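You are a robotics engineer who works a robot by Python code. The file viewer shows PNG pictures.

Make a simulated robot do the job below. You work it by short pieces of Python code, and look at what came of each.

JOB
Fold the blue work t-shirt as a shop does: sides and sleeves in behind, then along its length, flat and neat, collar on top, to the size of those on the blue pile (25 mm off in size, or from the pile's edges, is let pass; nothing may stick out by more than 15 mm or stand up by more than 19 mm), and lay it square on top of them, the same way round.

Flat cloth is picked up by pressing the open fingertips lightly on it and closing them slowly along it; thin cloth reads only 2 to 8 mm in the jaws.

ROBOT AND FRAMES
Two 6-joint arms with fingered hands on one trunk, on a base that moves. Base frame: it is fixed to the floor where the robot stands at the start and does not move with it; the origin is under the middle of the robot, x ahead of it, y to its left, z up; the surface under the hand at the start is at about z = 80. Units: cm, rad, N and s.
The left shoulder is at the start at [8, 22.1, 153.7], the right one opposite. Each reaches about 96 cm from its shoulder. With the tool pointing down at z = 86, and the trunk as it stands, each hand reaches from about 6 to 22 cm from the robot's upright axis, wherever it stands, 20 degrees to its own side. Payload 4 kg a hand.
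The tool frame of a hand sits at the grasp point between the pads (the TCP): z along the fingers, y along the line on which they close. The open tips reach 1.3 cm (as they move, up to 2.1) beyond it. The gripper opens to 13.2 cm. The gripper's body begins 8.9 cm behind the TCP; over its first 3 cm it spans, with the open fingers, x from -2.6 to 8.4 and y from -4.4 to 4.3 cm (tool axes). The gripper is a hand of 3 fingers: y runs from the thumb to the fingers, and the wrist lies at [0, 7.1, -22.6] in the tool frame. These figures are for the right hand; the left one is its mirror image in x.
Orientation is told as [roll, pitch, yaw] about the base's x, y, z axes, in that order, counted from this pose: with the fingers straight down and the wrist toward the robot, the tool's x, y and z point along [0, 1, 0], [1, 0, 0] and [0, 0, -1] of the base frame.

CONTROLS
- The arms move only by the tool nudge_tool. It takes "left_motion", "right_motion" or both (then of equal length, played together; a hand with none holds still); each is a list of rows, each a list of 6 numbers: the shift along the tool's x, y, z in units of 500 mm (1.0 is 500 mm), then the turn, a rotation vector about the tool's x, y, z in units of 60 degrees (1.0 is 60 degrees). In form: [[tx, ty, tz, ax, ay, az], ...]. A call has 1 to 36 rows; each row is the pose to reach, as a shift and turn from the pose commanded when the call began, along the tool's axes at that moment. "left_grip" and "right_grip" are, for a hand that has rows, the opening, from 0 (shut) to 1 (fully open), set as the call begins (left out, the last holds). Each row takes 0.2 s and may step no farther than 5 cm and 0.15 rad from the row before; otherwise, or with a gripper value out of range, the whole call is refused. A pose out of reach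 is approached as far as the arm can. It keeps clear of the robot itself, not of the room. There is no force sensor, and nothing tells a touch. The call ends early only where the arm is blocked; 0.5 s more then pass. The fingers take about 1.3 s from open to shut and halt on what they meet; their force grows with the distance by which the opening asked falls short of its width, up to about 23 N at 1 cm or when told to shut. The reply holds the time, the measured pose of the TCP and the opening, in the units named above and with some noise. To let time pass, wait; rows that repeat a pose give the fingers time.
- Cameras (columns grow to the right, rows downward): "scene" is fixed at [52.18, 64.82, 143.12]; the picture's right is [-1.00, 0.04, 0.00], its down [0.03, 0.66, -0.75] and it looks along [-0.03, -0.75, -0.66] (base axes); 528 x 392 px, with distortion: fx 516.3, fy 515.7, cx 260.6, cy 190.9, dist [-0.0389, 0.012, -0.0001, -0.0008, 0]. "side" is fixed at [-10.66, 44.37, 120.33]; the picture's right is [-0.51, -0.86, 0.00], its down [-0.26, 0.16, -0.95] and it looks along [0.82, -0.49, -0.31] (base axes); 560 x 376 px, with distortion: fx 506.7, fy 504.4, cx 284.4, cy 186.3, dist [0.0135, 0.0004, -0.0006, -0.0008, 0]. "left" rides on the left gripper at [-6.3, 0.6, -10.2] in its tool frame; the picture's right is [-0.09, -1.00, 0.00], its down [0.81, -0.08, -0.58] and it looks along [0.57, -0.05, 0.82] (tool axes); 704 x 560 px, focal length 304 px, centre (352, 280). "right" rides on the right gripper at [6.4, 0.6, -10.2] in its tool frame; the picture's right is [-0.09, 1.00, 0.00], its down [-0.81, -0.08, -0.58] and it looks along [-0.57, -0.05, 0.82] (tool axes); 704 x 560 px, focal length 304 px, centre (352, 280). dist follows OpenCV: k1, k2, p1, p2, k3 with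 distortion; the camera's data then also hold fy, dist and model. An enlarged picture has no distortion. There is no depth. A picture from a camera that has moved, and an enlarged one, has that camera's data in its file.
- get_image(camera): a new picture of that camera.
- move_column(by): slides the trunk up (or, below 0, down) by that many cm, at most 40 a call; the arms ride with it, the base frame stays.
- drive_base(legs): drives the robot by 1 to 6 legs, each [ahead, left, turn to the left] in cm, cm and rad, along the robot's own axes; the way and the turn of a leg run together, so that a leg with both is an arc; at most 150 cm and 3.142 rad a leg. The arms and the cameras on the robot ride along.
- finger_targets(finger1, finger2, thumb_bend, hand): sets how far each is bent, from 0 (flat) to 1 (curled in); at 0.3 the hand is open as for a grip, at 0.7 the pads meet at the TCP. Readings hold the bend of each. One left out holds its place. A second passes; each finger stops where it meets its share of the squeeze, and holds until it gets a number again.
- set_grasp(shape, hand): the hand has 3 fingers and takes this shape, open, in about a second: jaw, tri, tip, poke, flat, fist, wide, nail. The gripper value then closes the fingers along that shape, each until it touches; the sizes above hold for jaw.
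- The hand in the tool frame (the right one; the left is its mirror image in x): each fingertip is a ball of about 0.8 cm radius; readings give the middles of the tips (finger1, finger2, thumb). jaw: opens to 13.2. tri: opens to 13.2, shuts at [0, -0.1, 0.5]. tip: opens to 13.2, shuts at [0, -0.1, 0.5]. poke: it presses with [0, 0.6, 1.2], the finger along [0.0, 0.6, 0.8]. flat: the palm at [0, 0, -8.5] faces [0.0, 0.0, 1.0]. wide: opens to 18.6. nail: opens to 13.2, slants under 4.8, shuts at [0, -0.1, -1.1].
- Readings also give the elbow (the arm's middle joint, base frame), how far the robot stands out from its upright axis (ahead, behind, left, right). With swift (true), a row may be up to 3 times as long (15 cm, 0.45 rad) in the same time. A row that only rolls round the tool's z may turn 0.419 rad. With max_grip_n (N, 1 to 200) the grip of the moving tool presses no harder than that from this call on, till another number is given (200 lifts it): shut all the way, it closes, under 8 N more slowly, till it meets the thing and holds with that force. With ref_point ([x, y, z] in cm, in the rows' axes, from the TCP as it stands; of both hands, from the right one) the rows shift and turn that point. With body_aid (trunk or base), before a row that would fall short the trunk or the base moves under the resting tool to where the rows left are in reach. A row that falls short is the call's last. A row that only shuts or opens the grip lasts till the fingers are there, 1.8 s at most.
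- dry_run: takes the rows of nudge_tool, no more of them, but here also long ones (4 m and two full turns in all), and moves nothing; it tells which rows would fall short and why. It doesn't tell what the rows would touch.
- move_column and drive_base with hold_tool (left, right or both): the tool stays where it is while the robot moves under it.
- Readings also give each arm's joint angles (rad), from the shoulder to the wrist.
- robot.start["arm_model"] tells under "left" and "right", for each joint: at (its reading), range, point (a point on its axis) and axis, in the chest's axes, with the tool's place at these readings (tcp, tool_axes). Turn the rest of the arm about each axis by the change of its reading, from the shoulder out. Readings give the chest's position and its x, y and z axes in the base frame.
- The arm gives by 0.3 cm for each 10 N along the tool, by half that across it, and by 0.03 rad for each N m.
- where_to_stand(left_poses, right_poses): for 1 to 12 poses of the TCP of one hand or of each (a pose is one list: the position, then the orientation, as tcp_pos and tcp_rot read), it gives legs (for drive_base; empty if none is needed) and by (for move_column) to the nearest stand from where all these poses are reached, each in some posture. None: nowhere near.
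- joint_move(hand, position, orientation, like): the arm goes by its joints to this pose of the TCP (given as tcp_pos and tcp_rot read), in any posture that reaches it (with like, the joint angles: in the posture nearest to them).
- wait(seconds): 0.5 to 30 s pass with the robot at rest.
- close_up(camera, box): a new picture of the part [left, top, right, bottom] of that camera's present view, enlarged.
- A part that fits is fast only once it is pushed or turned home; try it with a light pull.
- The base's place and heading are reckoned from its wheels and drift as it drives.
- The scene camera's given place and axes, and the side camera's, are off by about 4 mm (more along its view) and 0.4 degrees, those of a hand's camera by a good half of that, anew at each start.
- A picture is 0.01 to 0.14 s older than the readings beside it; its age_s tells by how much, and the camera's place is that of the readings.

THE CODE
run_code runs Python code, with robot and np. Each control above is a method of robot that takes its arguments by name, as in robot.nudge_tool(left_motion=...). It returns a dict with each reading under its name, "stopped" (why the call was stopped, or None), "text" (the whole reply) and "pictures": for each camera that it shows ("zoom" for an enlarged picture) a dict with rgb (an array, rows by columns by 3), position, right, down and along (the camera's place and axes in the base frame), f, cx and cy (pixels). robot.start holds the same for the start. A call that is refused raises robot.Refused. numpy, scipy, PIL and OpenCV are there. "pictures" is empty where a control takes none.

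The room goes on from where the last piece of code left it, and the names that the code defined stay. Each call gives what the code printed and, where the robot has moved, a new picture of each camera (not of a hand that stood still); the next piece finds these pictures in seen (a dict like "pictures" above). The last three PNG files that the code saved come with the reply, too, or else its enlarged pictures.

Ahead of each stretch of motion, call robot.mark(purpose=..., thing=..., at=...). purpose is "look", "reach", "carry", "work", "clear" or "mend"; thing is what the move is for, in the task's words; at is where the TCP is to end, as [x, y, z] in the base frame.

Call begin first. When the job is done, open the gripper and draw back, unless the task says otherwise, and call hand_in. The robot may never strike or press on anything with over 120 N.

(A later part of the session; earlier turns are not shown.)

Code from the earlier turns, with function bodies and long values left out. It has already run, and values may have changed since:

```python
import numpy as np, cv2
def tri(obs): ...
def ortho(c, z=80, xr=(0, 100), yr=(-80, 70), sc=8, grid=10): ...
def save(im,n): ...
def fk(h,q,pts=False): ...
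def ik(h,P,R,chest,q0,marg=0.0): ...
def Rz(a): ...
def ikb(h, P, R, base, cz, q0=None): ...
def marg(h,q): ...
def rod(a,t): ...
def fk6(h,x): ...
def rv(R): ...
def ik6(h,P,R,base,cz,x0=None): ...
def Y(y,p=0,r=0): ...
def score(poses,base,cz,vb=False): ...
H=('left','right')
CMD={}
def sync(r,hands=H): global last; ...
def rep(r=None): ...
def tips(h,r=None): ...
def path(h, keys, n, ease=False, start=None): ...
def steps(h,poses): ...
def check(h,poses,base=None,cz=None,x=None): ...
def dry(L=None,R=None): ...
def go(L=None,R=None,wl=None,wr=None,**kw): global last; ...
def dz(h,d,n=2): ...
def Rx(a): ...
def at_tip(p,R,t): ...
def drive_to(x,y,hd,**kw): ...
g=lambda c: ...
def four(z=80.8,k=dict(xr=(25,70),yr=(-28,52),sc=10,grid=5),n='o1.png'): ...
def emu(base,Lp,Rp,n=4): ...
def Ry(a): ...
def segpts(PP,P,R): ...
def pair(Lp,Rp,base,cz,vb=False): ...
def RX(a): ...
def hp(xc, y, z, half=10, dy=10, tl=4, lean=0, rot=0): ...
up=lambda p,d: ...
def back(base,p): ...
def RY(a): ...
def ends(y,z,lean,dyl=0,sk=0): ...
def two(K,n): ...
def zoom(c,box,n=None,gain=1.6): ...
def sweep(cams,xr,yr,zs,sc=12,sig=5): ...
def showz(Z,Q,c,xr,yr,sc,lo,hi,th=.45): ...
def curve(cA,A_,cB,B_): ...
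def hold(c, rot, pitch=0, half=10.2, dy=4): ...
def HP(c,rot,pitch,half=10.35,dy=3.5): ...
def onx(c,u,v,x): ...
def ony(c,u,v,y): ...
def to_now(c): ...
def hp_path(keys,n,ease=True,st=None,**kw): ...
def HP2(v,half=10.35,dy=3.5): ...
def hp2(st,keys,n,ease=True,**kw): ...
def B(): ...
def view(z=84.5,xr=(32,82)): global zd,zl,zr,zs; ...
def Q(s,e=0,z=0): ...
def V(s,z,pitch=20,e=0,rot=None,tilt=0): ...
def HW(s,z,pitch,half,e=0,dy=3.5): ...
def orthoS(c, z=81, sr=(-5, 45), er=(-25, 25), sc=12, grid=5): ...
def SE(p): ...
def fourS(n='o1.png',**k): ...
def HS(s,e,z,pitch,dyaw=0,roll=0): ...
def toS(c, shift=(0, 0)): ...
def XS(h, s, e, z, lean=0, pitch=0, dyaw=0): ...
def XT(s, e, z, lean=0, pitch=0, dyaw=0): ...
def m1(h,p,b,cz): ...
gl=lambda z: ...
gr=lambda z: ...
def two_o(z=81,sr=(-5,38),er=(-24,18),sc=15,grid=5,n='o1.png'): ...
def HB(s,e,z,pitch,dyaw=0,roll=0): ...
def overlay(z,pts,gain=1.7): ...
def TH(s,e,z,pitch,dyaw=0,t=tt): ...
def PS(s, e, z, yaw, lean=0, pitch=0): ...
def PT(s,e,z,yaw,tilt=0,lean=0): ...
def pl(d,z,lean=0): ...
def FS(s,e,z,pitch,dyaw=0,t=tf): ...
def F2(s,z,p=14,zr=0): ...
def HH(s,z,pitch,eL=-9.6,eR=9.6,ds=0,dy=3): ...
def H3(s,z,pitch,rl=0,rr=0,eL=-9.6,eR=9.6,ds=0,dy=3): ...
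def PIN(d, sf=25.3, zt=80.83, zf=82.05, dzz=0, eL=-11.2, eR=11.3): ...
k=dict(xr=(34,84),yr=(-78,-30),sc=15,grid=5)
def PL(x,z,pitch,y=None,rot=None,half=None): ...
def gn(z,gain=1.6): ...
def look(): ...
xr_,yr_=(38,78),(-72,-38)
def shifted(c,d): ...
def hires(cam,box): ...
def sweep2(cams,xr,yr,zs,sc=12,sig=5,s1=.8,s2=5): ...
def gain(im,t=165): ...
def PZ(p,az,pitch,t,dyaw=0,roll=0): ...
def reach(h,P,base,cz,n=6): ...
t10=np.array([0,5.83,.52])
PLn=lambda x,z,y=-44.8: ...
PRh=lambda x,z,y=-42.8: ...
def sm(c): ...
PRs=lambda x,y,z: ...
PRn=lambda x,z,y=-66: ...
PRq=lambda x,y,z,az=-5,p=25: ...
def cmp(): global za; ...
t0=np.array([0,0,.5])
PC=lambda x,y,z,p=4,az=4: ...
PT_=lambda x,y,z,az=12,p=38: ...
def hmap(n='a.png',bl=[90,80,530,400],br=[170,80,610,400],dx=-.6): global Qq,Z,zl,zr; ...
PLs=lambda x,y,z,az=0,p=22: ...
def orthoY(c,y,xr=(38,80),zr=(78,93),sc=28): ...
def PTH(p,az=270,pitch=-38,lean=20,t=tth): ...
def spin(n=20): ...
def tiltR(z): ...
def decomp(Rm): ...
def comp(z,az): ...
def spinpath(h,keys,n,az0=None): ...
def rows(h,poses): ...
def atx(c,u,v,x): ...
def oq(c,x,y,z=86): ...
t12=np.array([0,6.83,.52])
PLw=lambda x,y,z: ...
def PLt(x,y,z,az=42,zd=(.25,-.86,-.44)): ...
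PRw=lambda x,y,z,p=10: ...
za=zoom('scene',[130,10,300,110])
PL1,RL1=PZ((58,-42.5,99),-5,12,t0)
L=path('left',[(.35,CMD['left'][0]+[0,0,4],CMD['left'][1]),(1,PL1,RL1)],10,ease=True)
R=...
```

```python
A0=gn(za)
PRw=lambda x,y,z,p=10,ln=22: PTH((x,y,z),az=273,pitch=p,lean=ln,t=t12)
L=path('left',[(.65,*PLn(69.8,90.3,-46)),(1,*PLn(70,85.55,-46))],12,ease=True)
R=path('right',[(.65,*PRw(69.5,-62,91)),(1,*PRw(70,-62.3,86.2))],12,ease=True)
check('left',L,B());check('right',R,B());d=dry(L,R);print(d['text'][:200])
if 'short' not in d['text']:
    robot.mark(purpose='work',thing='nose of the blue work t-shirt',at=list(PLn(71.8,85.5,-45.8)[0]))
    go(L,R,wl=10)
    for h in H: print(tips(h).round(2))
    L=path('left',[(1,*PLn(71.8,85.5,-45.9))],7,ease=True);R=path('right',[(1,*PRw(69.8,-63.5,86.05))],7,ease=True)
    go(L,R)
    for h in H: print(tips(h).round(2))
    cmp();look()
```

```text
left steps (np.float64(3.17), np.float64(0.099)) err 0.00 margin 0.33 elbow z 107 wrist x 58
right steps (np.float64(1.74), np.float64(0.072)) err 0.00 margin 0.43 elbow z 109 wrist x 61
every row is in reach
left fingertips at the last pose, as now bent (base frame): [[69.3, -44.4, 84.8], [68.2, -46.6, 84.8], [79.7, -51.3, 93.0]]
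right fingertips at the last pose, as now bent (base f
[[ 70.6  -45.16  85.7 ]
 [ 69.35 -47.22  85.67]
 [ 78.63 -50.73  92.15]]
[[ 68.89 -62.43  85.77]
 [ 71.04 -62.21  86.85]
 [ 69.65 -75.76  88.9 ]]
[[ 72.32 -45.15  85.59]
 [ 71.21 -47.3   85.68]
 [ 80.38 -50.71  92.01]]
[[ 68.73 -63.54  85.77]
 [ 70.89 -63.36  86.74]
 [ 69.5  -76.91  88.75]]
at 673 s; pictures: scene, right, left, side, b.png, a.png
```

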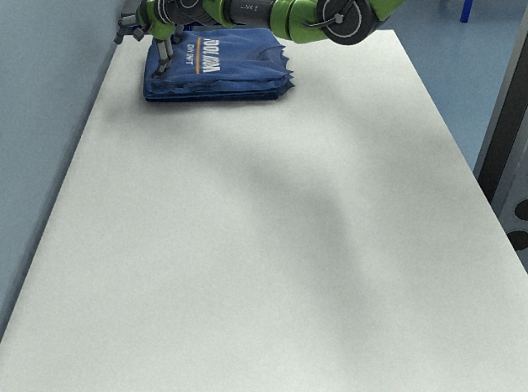

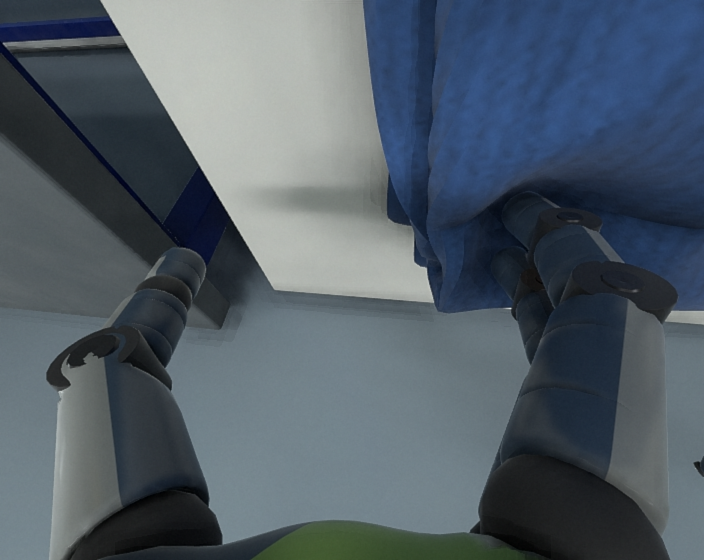

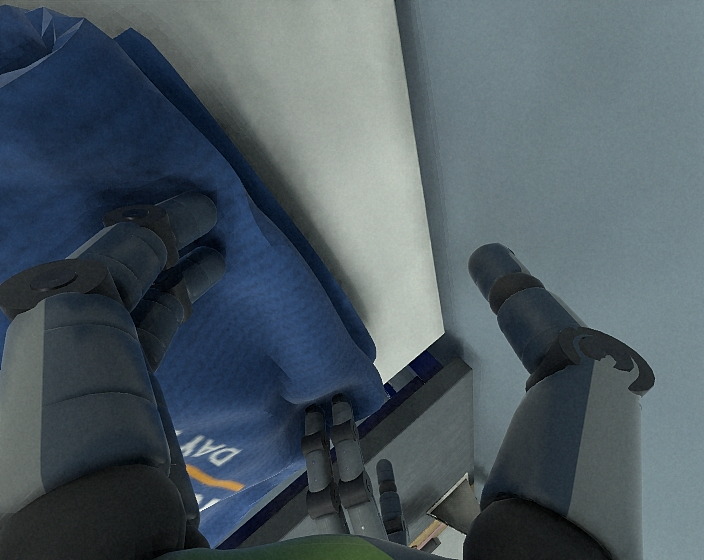

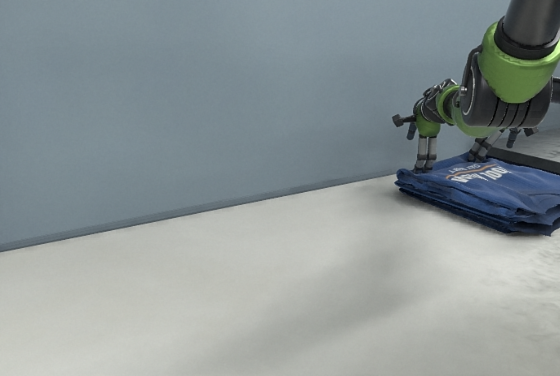

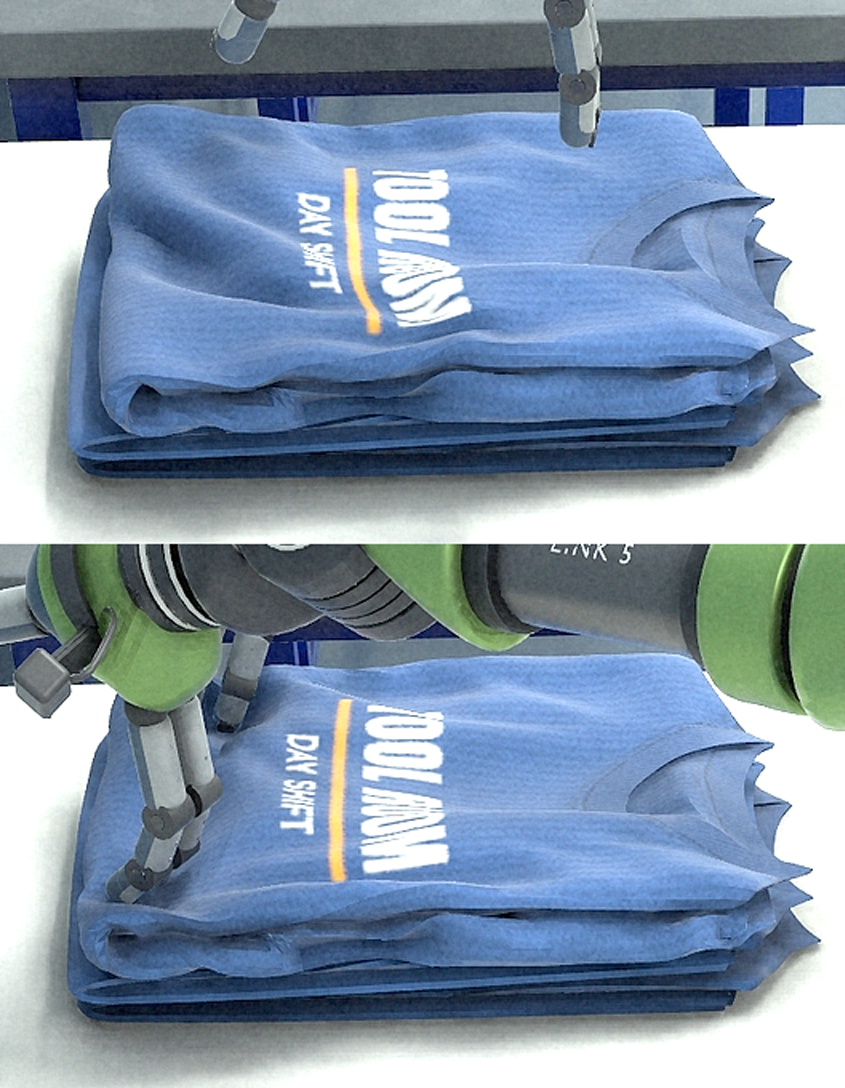

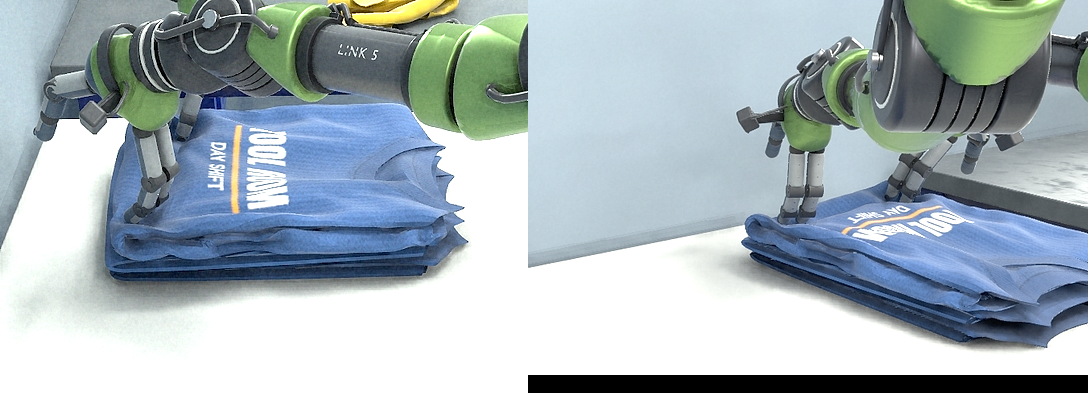

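```python
A0=gn(za)
L=path('left',[(.35,CMD['left'][0]+[-.3,0,4.5],CMD['left'][1]),(1,*PZ((56,-42.5,101),-3,12,t0))],12,ease=True)
R=path('right',[(.35,CMD['right'][0]+[-.3,0,4.5],CMD['right'][1]),(1,*PTH((50,-64,103),az=273,pitch=-5,lean=-2,t=t0))],12,ease=True)
check('left',L,B());check('right',R,B());d=dry(L,R);print(d['text'][:200])
if 'short' not in d['text']:
    robot.mark(purpose='clear',thing='blue work t-shirt',at=list(L[-1][0]))
    go(L,R,wl=13.2,wr=13.2);rep();cmp()
    save(np.hstack([gain(ortho(g('left'),z=86,**k),140),gain(ortho(g('right'),z=86,**k),140)]),'a.png')
    zb=zoom('side',[390,135,560,240],'c.png')
```

```text
left steps (np.float64(3.87), np.float64(0.104)) err 0.00 margin 0.32 elbow z 107 wrist x 60
right steps (np.float64(4.01), np.float64(0.092)) err 0.00 margin 0.01 elbow z 108 wrist x 61
every row is in reach
left fingertips at the last pose, as now bent (base frame): [[50.4, -41.1, 99.9], [50.3, -43.5, 99.9], [61.6, -42.9, 102.4]]
right fingertips at the last pose, as now bent (base 
t 676.4 stopped None base [2.82, -24.57, -0.22] chest [3.23, -24.95, 141.52]
left [55.8, -42.64, 101.52] [  0.1  12.1 177. ] cmd [ 55.9  -42.49 101.49] w 13.2 tips [[-1.18, 7.18, 0.81], [1.19, 7.39, 0.46], [-0.05, -7.5, 0.39]] q [-0.7   0.33  1.81 -0.65 -1.46 -2.44]
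right [49.98, -64.12, 103.53] [ 1.5 -5.1 92.9] cmd [ 50.02 -64.04 103.5 ] w 13.16 tips [[1.17, 7.42, 0.48], [-1.27, 7.41, 0.56], [-0.01, -7.45, 0.41]] q [ 0.02  0.36  1.91 -0.65 -2.   -2.23]
at 676 s; pictures: scene, right, left, side, b.png, a.png, c.png
```

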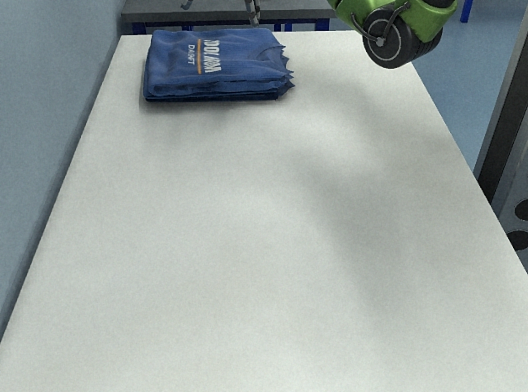

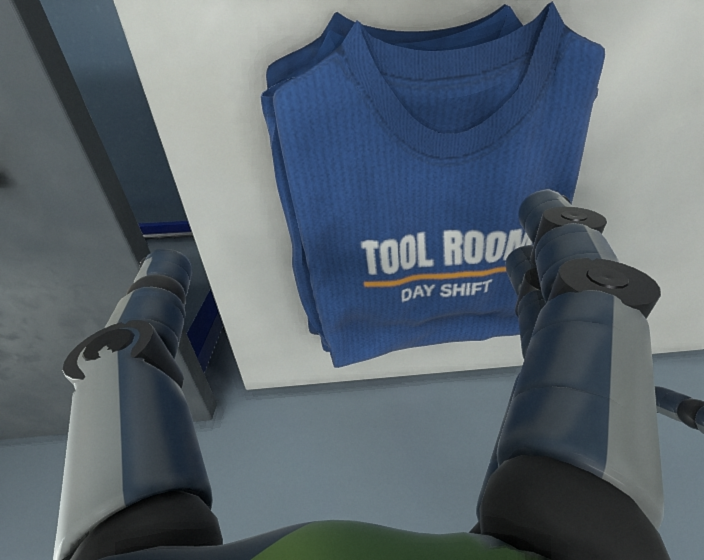

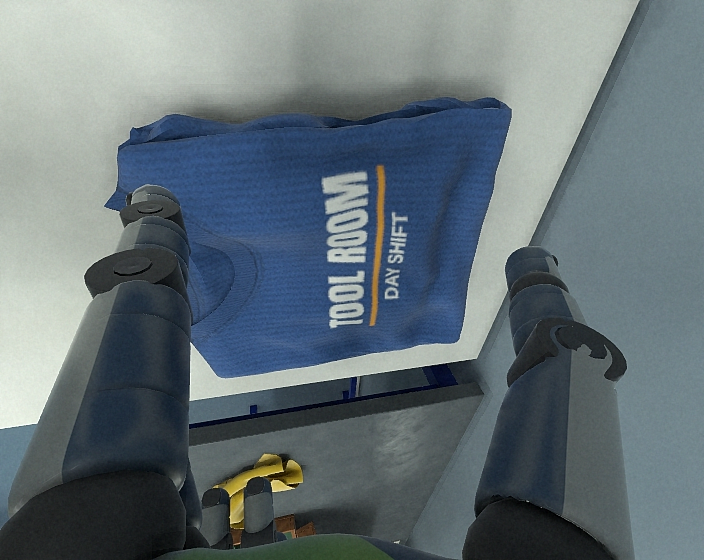

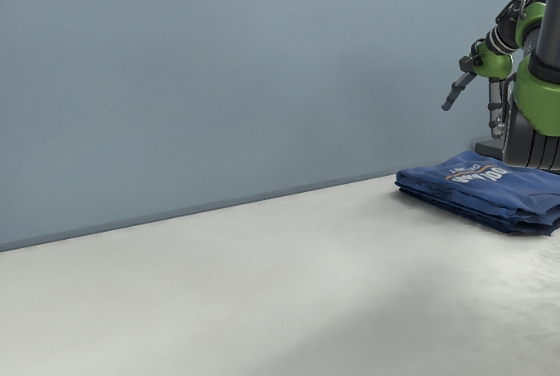

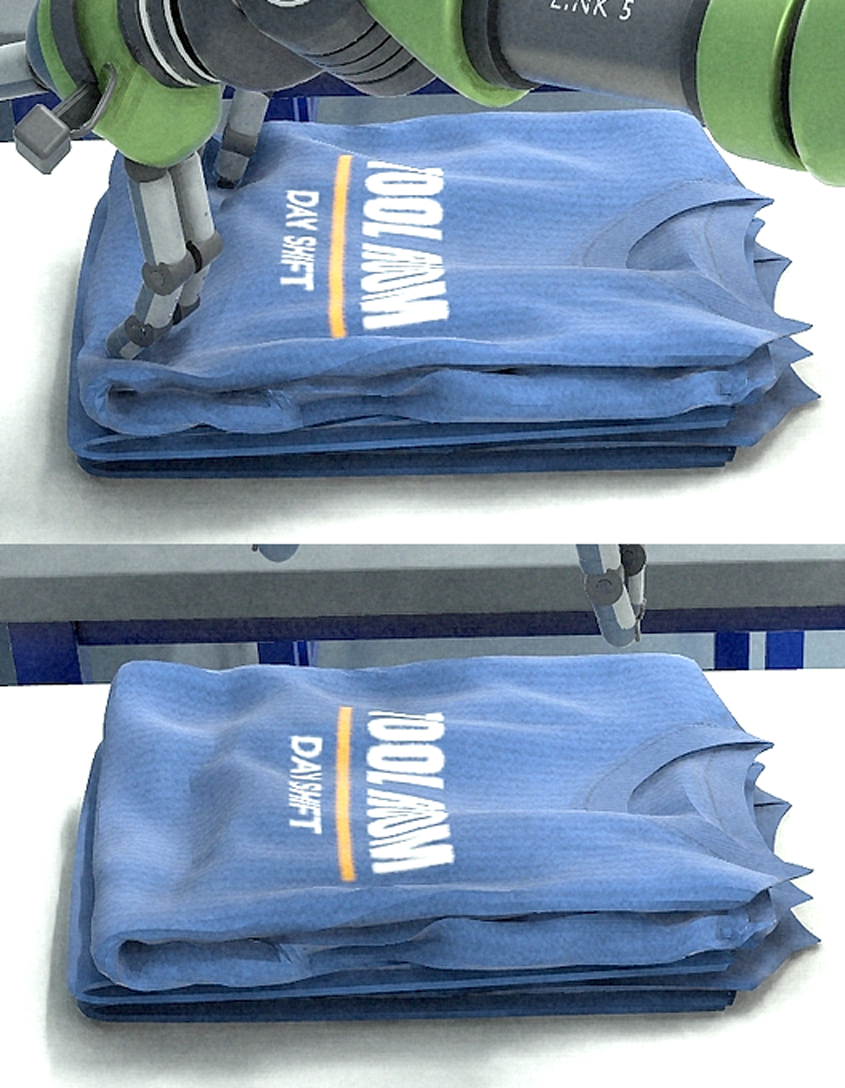

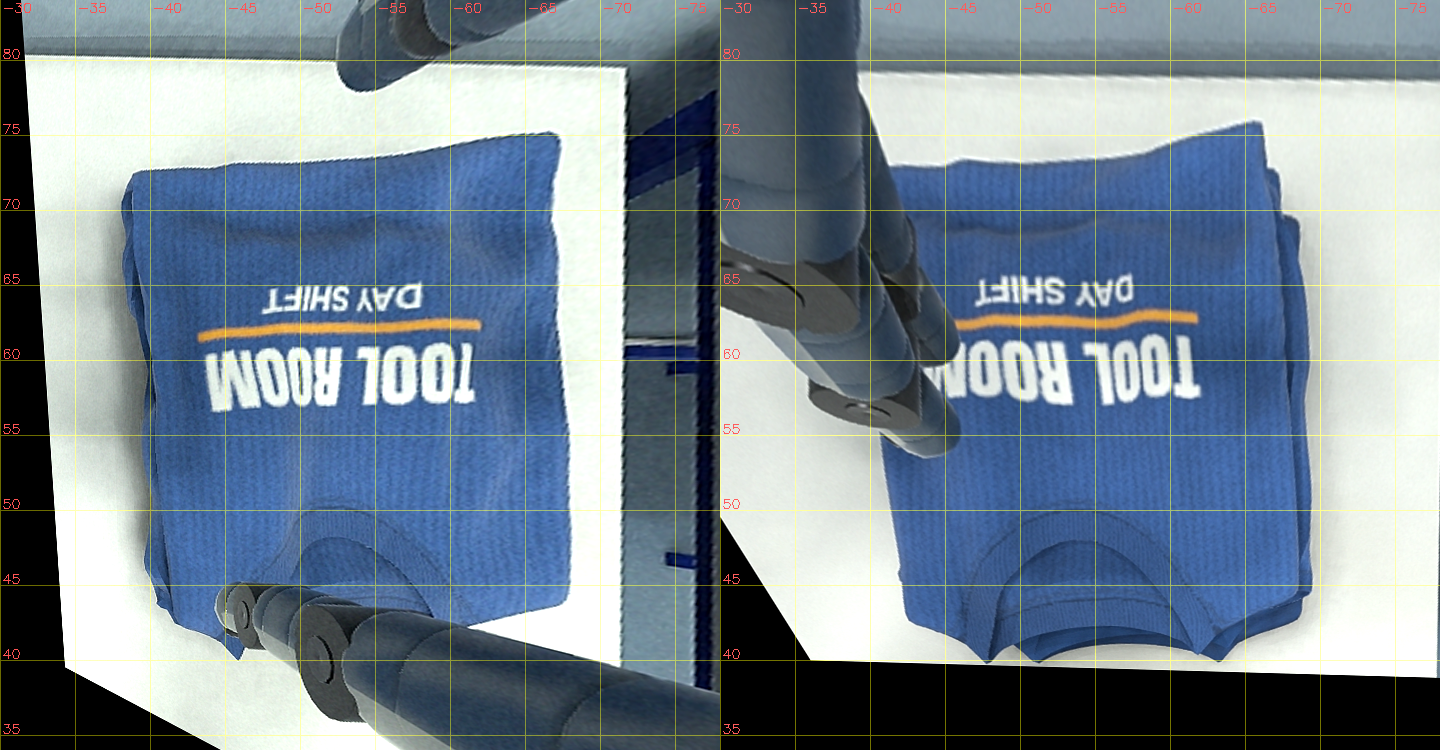

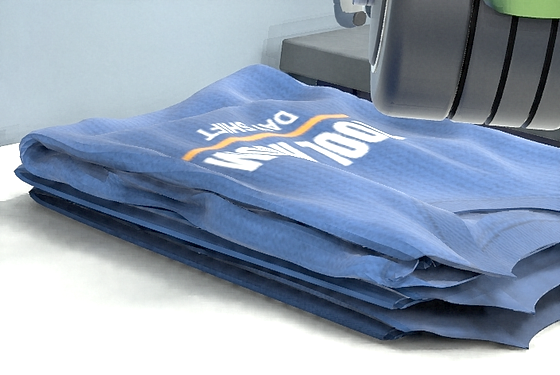

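```python
zl=hires('left',[90,70,530,400]);zr=hires('right',[220,0,630,380])
bestd=None
for dx in [-.6,-.3,0,.3]:
    Z,Qq=sweep2([zl,shifted(zr,[dx,0,0])],(45,68),(-64,-47),np.arange(84,89,.15),sc=10,sig=6);print(dx,Qq.mean().round(3))
    if bestd is None or Qq.mean()>bestd[0]:bestd=(Qq.mean(),dx)
Z,Qq=sweep2([zl,shifted(zr,[bestd[1],0,0])],xr_,yr_,np.arange(83,90,.1),sc=20,sig=14,s1=1.5,s2=9)
save(showz(Z,Qq,zl,xr_,yr_,20,83,90,th=.35),'a.png')
za=zoom('scene',[135,15,305,110],'b.png');zb=zoom('side',[390,140,560,240],'c.png')
```

```text
-0.6 0.541
-0.3 0.616
0 0.472
0.3 0.451
at 676 s; pictures: a.png, b.png, c.png
```

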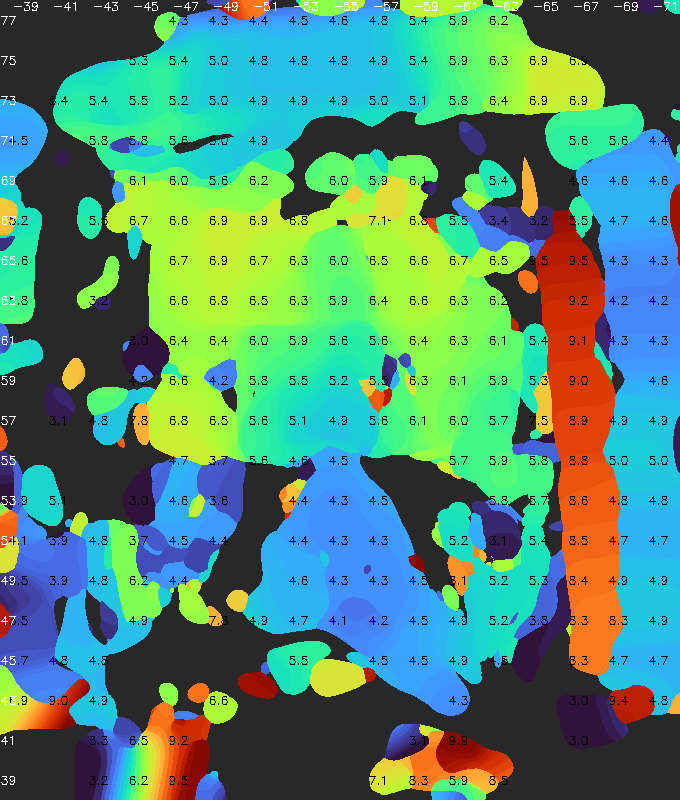

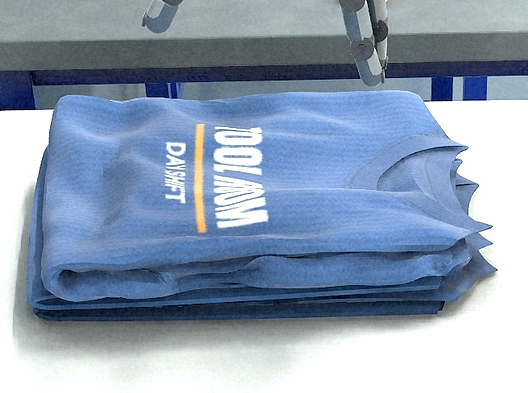

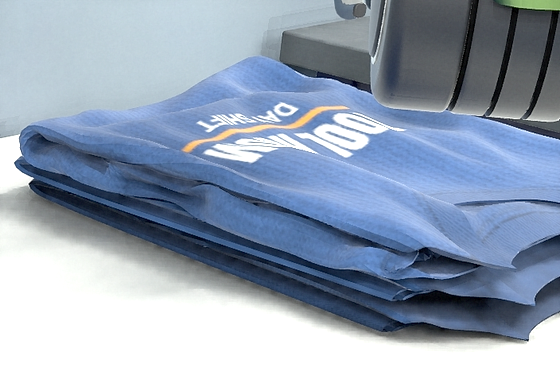

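```python
cL,cR=g('left'),shifted(g('right'),[-.35,0,0])
save(np.hstack([cv2.resize(gn(cL,1.5)[320:400,430:510],None,fx=6,fy=6),cv2.resize(gn(cR,1.5)[330:410,210:370],None,fx=6,fy=6)]),'a.png')
for n,a_,b_ in [('table corner',(478,359),(244.5,389)),('nose R',(459,341),(336,365)),('line R',(373,325),(364,285)),('collar tip L',(105,208),(553,2)),('neck',(235,275),(445,131))]:
    p,e=tri([(cL,*a_),(cR,*b_)]);print(n,p.round(1),np.round(e,2))
for n,a_,b_ in [('pile corner',(28,303),(14,163)),('nose R',(60,97),(252,57)),('line L',(201,232),(183,152)),('line R',(201,124),(349,108)),('nose L',(48,272),(25,135)),('tip L',(492,226),(516,267)),('pile tip',(491,244),(534,303))]:
    p,e=tri([(za,*a_),(zb,*b_)]);print('fixed',n,p.round(1),np.round(e,2))
```

```text
table corner [ 87.4 -82.2  78.6] [0.08 0.08]
nose R [ 74.3 -65.8  87. ] [0.19 0.19]
line R [ 62.5 -61.8  86.2] [0.01 0.01]
collar tip L [ 39.2 -46.6  84.4] [0.03 0.03]
neck [ 47.8 -54.   84.6] [0.11 0.11]
fixed pile corner [ 74.2 -36.5  84. ] [0.26 0.26]
fixed nose R [ 74.1 -60.5  88.9] [0.19 0.19]
fixed line L [ 61.7 -39.5  87.8] [0.19 0.19]
fixed line R [ 62.6 -57.1  88. ] [0.25 0.25]
fixed nose L [ 72.3 -35.6  86.9] [0.13 0.13]
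fixed tip L [ 40.3 -42.9  86. ] [0.25 0.25]
fixed pile tip [ 40.1 -45.   83.4] [0.28 0.28]
at 676 s; pictures: a.png
```

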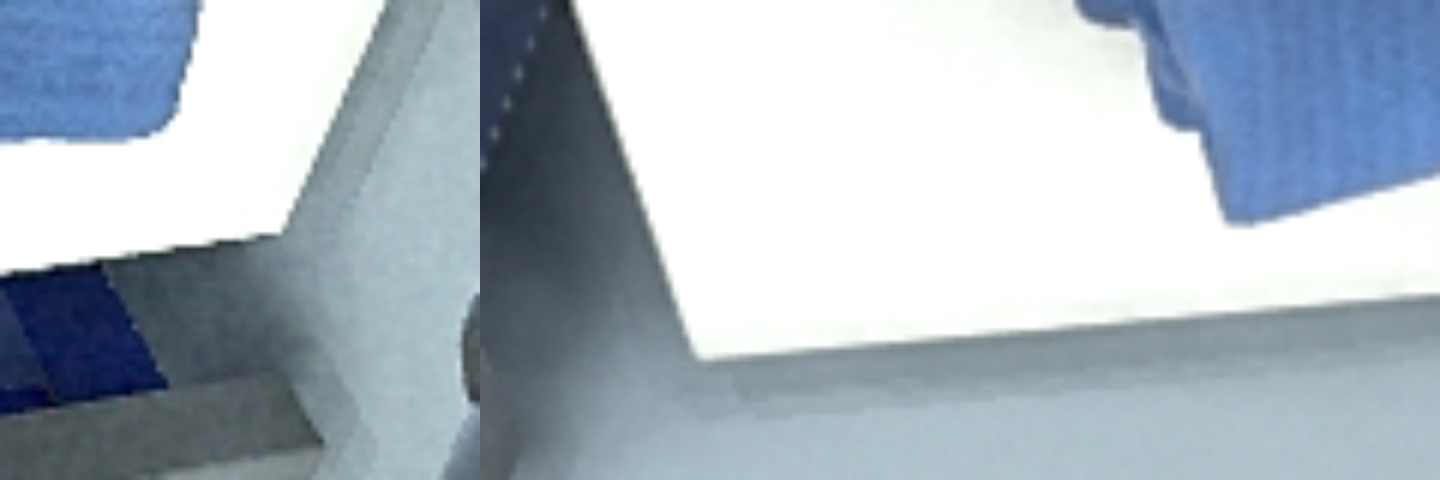

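```python
za=zoom('scene',[130,10,300,110]);A0=gn(za)
PLm=lambda x,y,z: PZ((x,y,z),-32,38,t10)
PRt=lambda x,y,z: PTH((x,y,z),az=272,pitch=-36,lean=12)
L=path('left',[(.7,*PLm(70,-52.5,90.5)),(1,*PLm(70.8,-53,85.3))],14,ease=True)
R=path('right',[(.6,*PRt(58,-71,91.5)),(.85,*PRt(59.5,-69.4,86.9)),(1,*PRt(59.5,-67.7,84.85))],14,ease=False)
check('left',L+[PLm(72.5,-53.3,85.25)],B());check('right',R,B());d=dry(L,R);print(d['text'][:400])
```

```text
left steps (np.float64(3.16), np.float64(0.102)) err 0.01 margin 0.29 elbow z 107 wrist x 60
right steps (np.float64(1.66), np.float64(0.118)) err 0.00 margin 0.04 elbow z 108 wrist x 54
every row is in reach
left fingertips at the last pose, as now bent (base frame): [[70.6, -51.6, 84.3], [69.0, -53.5, 84.4], [79.5, -58.7, 93.7]]
right fingertips at the last pose, as now bent (base frame): [[56.5, -57.6, 91.7], [58.8, -57.5, 92.2], [59.9, -69.7, 83.5]]
at 676 s; pictures: scene, side, 1310_zoom.png
```

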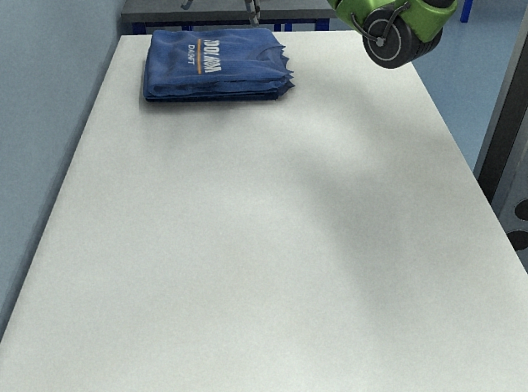

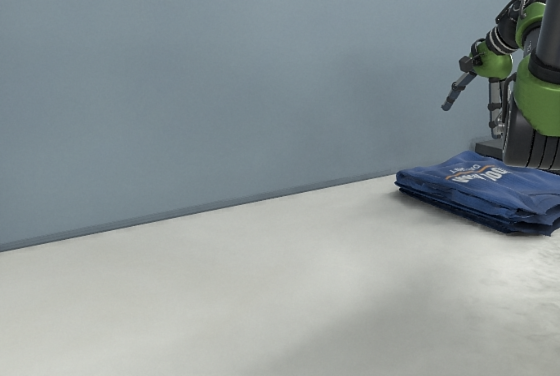

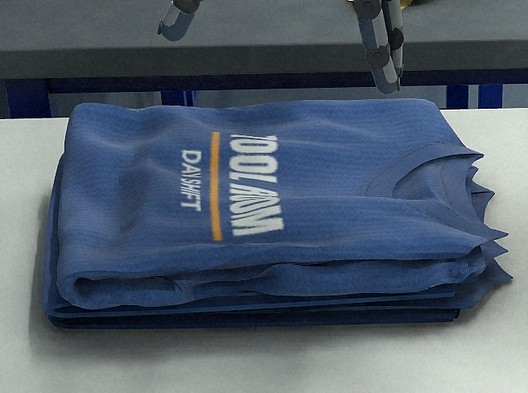

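```python
robot.mark(purpose='reach',thing='blue work t-shirt',at=list(L[-1][0]))
go(L,R,wl=10,wr=8.5);rep()
for h in H: print(tips(h).round(2))
z1=zoom('right',[100,60,500,400],'a.png',2.4);cmp()
```

```text
t 680.0 stopped None base [2.82, -24.57, -0.22] chest [3.25, -25.01, 141.52]
left [74.38, -55.46, 89.28] [ -0.4  38.2 147.7] cmd [ 74.42 -55.26  89.3 ] w 9.97 tips [[-1.25, 5.78, 0.51], [1.26, 5.82, 0.51], [0.0, -5.87, 0.36]] q [-0.54  0.64  0.72 -1.6  -0.2  -1.51]
right [58.67, -64.02, 88.27] [-15.  -34.4 100.5] cmd [ 58.68 -63.81  88.07] w 8.47 tips [[1.27, 5.07, 0.45], [-1.17, 4.99, 0.58], [-0.11, -5.22, 0.43]] q [ 0.23  0.42  1.31  0.03 -1.5  -2.04]
[[ 71.47 -52.14  85.31]
 [ 70.11 -54.25  85.27]
 [ 78.47 -58.04  92.63]]
[[ 56.74 -59.68  90.5 ]
 [ 59.15 -59.59  90.88]
 [ 59.63 -68.    85.  ]]
at 680 s; pictures: scene, right, left, side, a.png, b.png
```

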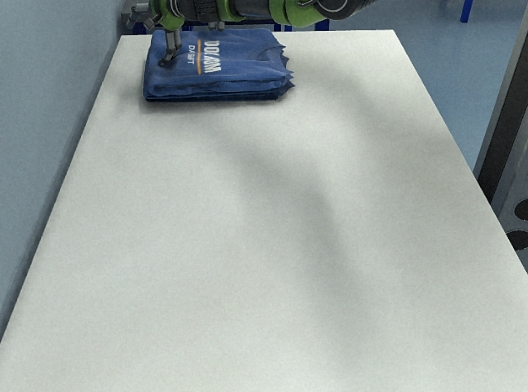

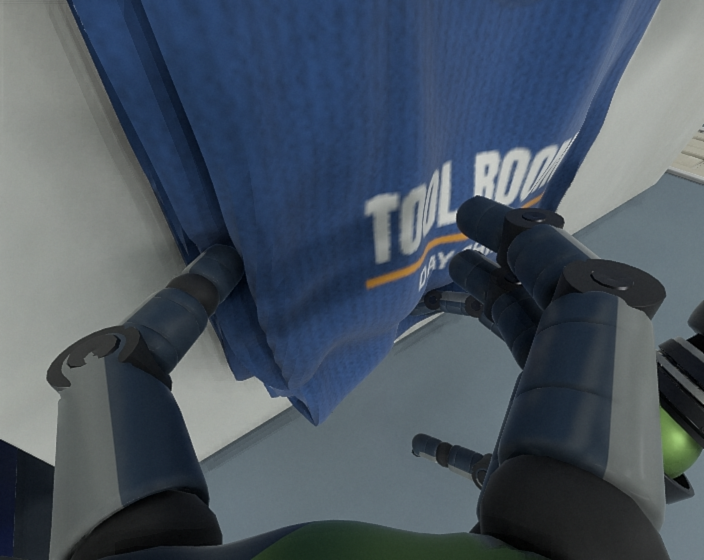

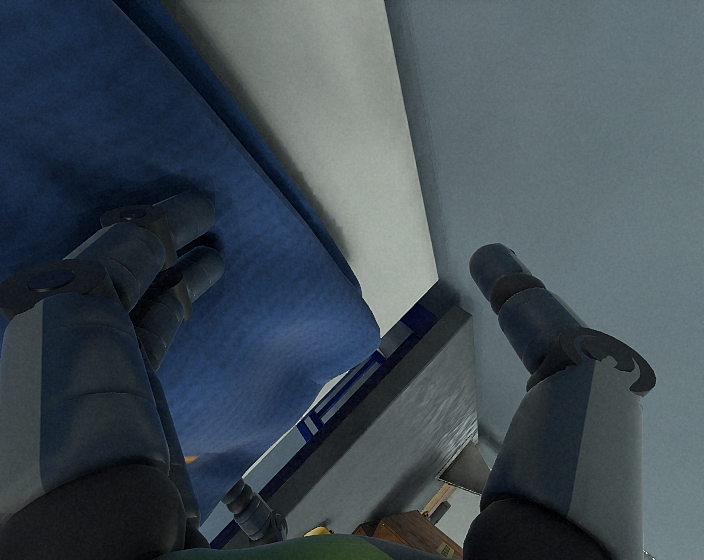

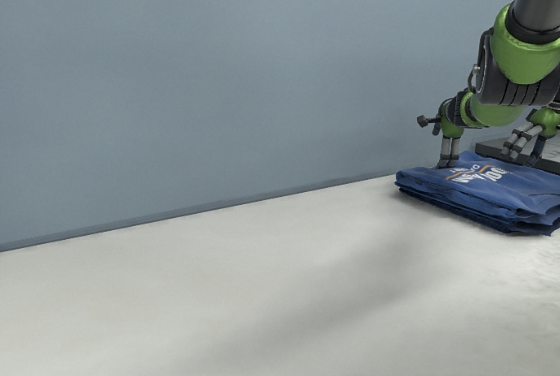

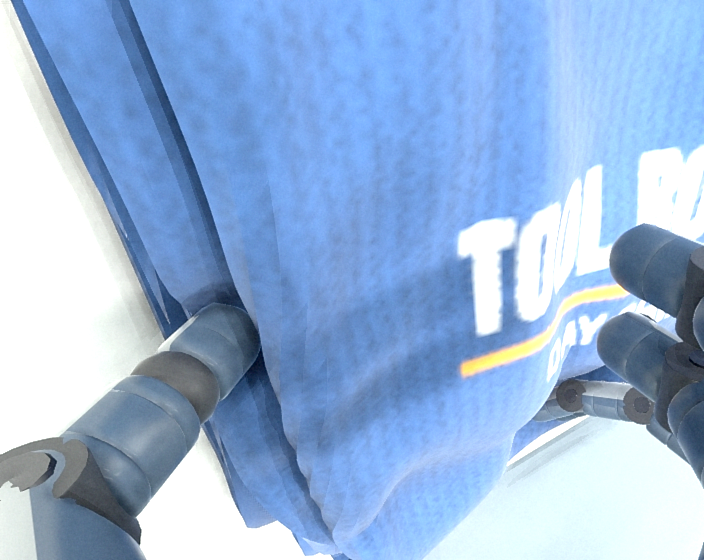

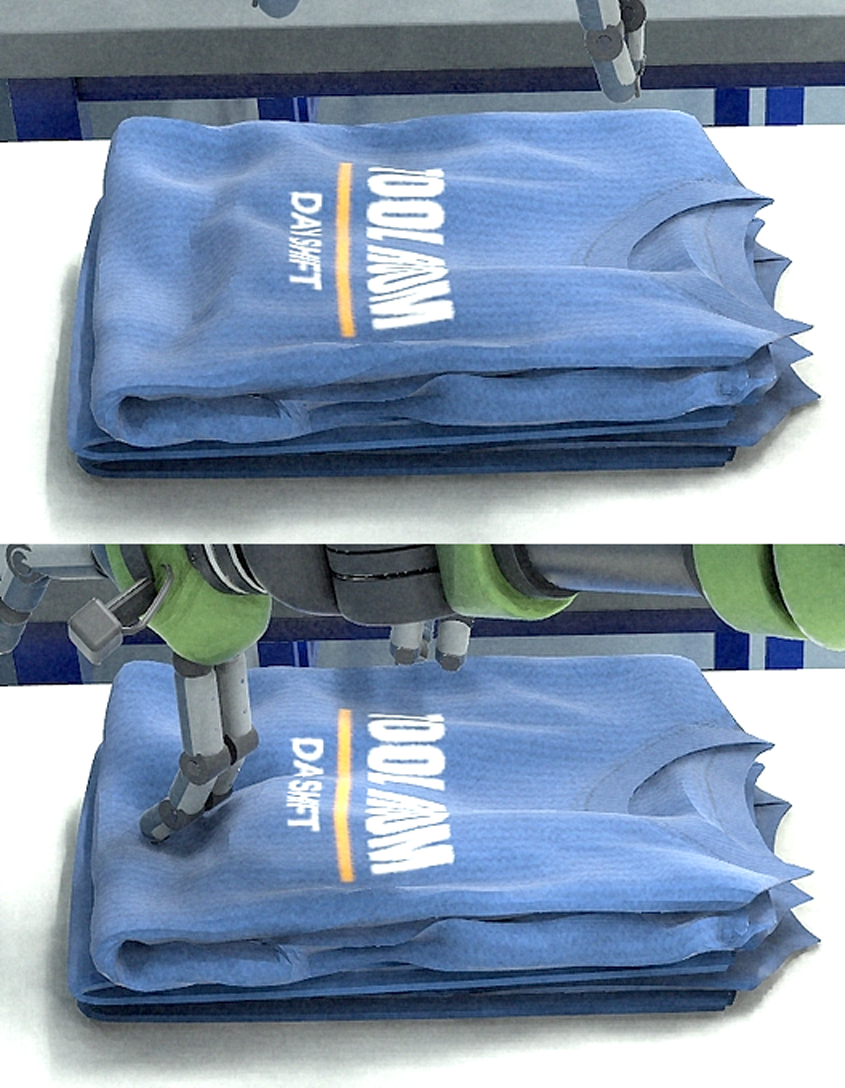

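```python
A0=gn(za)
L=path('left',[(.3,*PLm(70.8,-53,84.75)),(1,*PLm(72.5,-53.5,84.75))],10)
R=path('right',[(.3,*PRt(59.5,-67.5,84.7)),(1,*PRt(59.5,-66.1,84.75))],10)
check('left',L,B())
robot.mark(purpose='work',thing='blue work t-shirt',at=list(L[-1][0]))
go(L,R);rep()
for h in H: print(tips(h).round(2))
z1=zoom('right',[100,60,500,440],'a.png',2.4);cmp()
```

```text
left steps (np.float64(0.41), np.float64(0.0)) err 0.01 margin 0.24 elbow z 113 wrist x 60
t 682.7 stopped None base [2.82, -24.57, -0.22] chest [3.09, -24.96, 141.52]
left [76.2, -56.16, 88.96] [  0.1  37.3 148. ] cmd [ 76.12 -55.76  88.75] w 9.94 tips [[-1.2, 5.78, 0.61], [1.26, 5.82, 0.51], [0.0, -5.87, 0.36]] q [-0.53  0.79  0.44 -2.14 -0.22 -0.95]
right [58.71, -62.38, 88.27] [-15.1 -34.3 100.6] cmd [ 58.68 -62.21  87.97] w 8.49 tips [[1.27, 5.07, 0.45], [-1.17, 4.99, 0.58], [-0.04, -5.11, 0.4]] q [ 0.2   0.41  1.33  0.02 -1.5  -2.02]
[[ 73.25 -52.9   84.97]
 [ 71.87 -54.94  85.03]
 [ 80.34 -58.75  92.23]]
[[ 56.77 -58.04  90.5 ]
 [ 59.18 -57.95  90.87]
 [ 59.59 -66.29  85.08]]
at 683 s; pictures: scene, right, left, side, a.png, b.png
```

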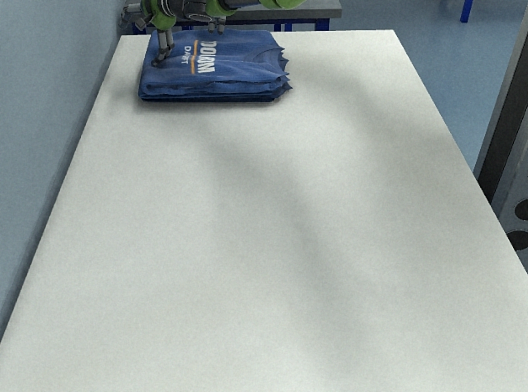

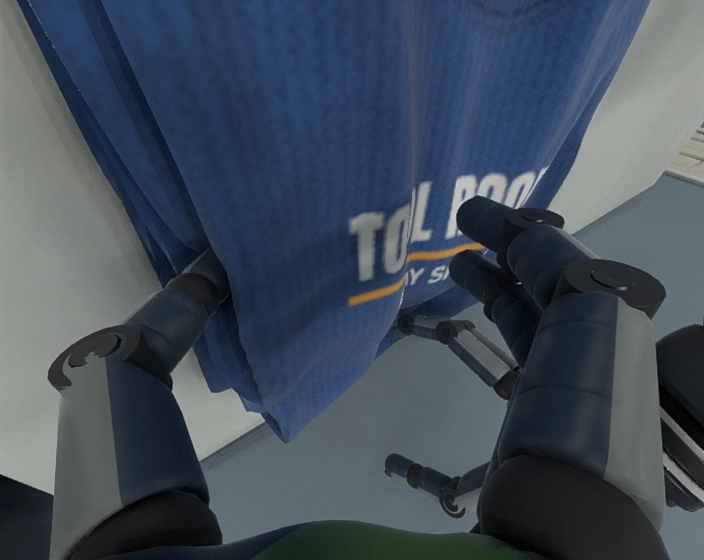

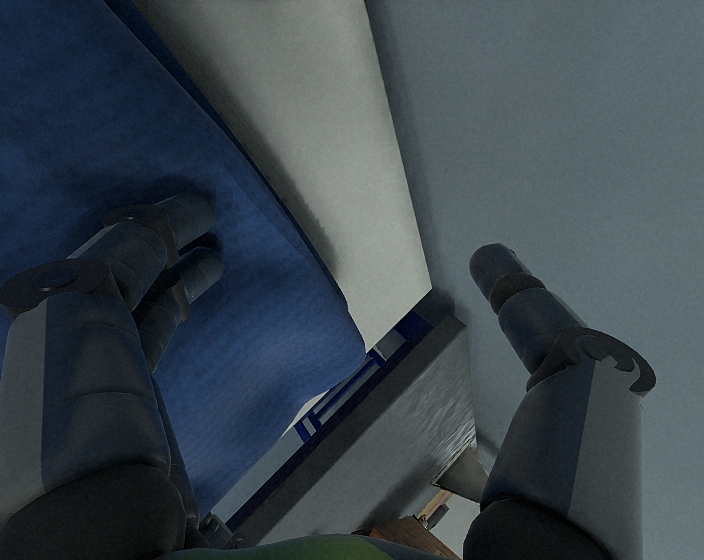

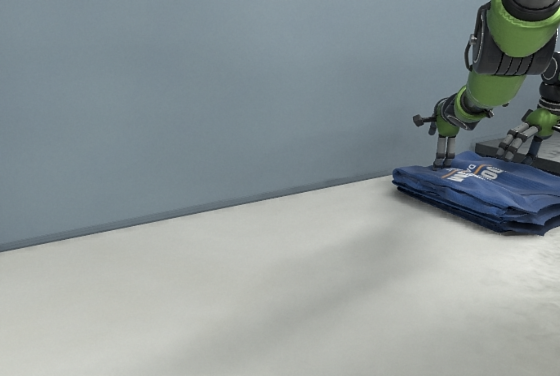

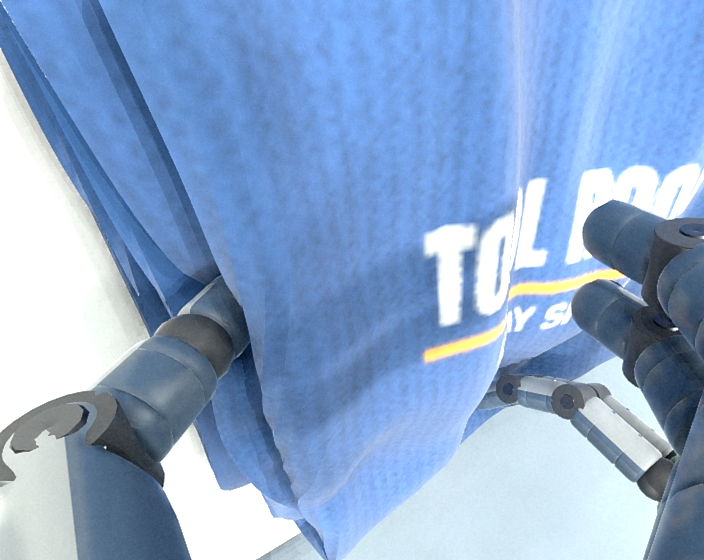

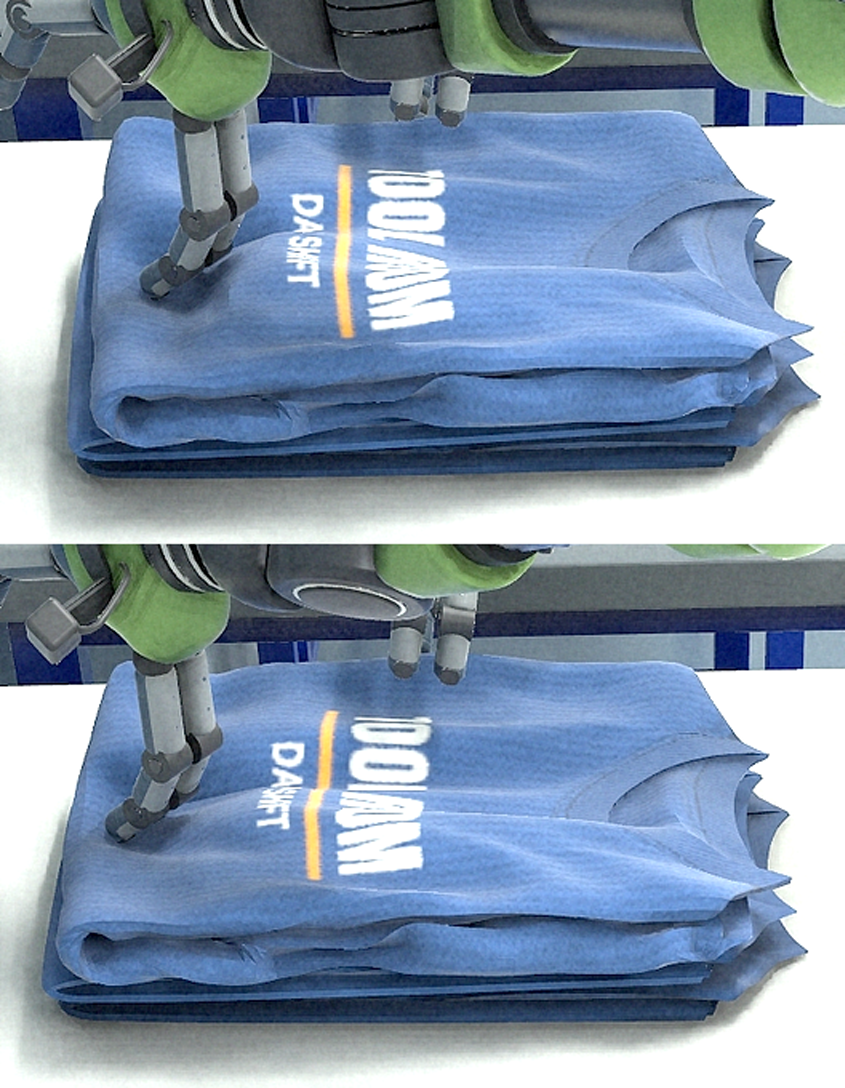

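```python
A0=gn(za)
L=path('left',[(.35,CMD['left'][0]+[-.6,.3,5],CMD['left'][1]),(1,*PZ((57,-42.5,101),-3,12,t0))],14,ease=True)
R=path('right',[(.15,*PRt(59.5,-66.4,85.6)),(.35,*PRt(59.3,-69.6,87.2)),(.55,*PRt(58,-71,92)),(1,*PTH((51.5,-65.5,102.5),az=273,pitch=-5,lean=0,t=t0))],14,ease=False)
check('left',L,B());check('right',R,B());d=dry(L,R);print(d['text'][:200])
if 'short' not in d['text']:
    robot.mark(purpose='clear',thing='blue work t-shirt',at=list(L[-1][0]))
    go(L[:6],R[:6]);go(L[6:],R[6:],wl=13.2,wr=13.2);rep();cmp()
    save(np.hstack([gain(ortho(g('left'),z=86,**k),140),gain(ortho(g('right'),z=86,**k),140)]),'a.png')
    zl=hires('left',[90,70,530,400]);zr=hires('right',[220,0,630,380])
    Z,Qq=sweep2([zl,shifted(zr,[-.35,0,0])],xr_,yr_,np.arange(83,90,.1),sc=20,sig=14,s1=1.5,s2=9)
    save(showz(Z,Qq,zl,xr_,yr_,20,83,90,th=.35),'c.png')
```

```text
left steps (np.float64(3.61), np.float64(0.108)) err 0.01 margin 0.27 elbow z 107 wrist x 60
right steps (np.float64(2.12), np.float64(0.15)) err 0.01 margin 0.06 elbow z 108 wrist x 54
every row is in reach
left fingertips at the last pose, as now bent (base frame): [[51.3, -41.1, 99.7], [51.2, -43.5, 99.8], [62.6, -42.9, 102.4]]
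right fingertips at the last pose, as now bent (base 
t 687.2 stopped None base [2.82, -24.57, -0.22] chest [3.24, -24.93, 141.52]
left [56.76, -42.64, 101.51] [  0.  12. 177.] cmd [ 56.9  -42.49 101.49] w 13.2 tips [[-1.2, 7.47, 0.51], [1.24, 7.33, 0.52], [0.04, -7.52, 0.46]] q [-0.68  0.34  1.78 -0.64 -1.45 -2.44]
right [51.49, -65.59, 103.12] [-0.1 -5.2 92.9] cmd [ 51.5  -65.54 103.  ] w 13.11 tips [[1.3, 7.37, 0.45], [-1.21, 7.44, 0.48], [-0.06, -7.46, 0.44]] q [ 0.05  0.38  1.86 -0.62 -1.95 -2.21]
at 687 s; pictures: scene, right, left, side, b.png, a.png, c.png
```

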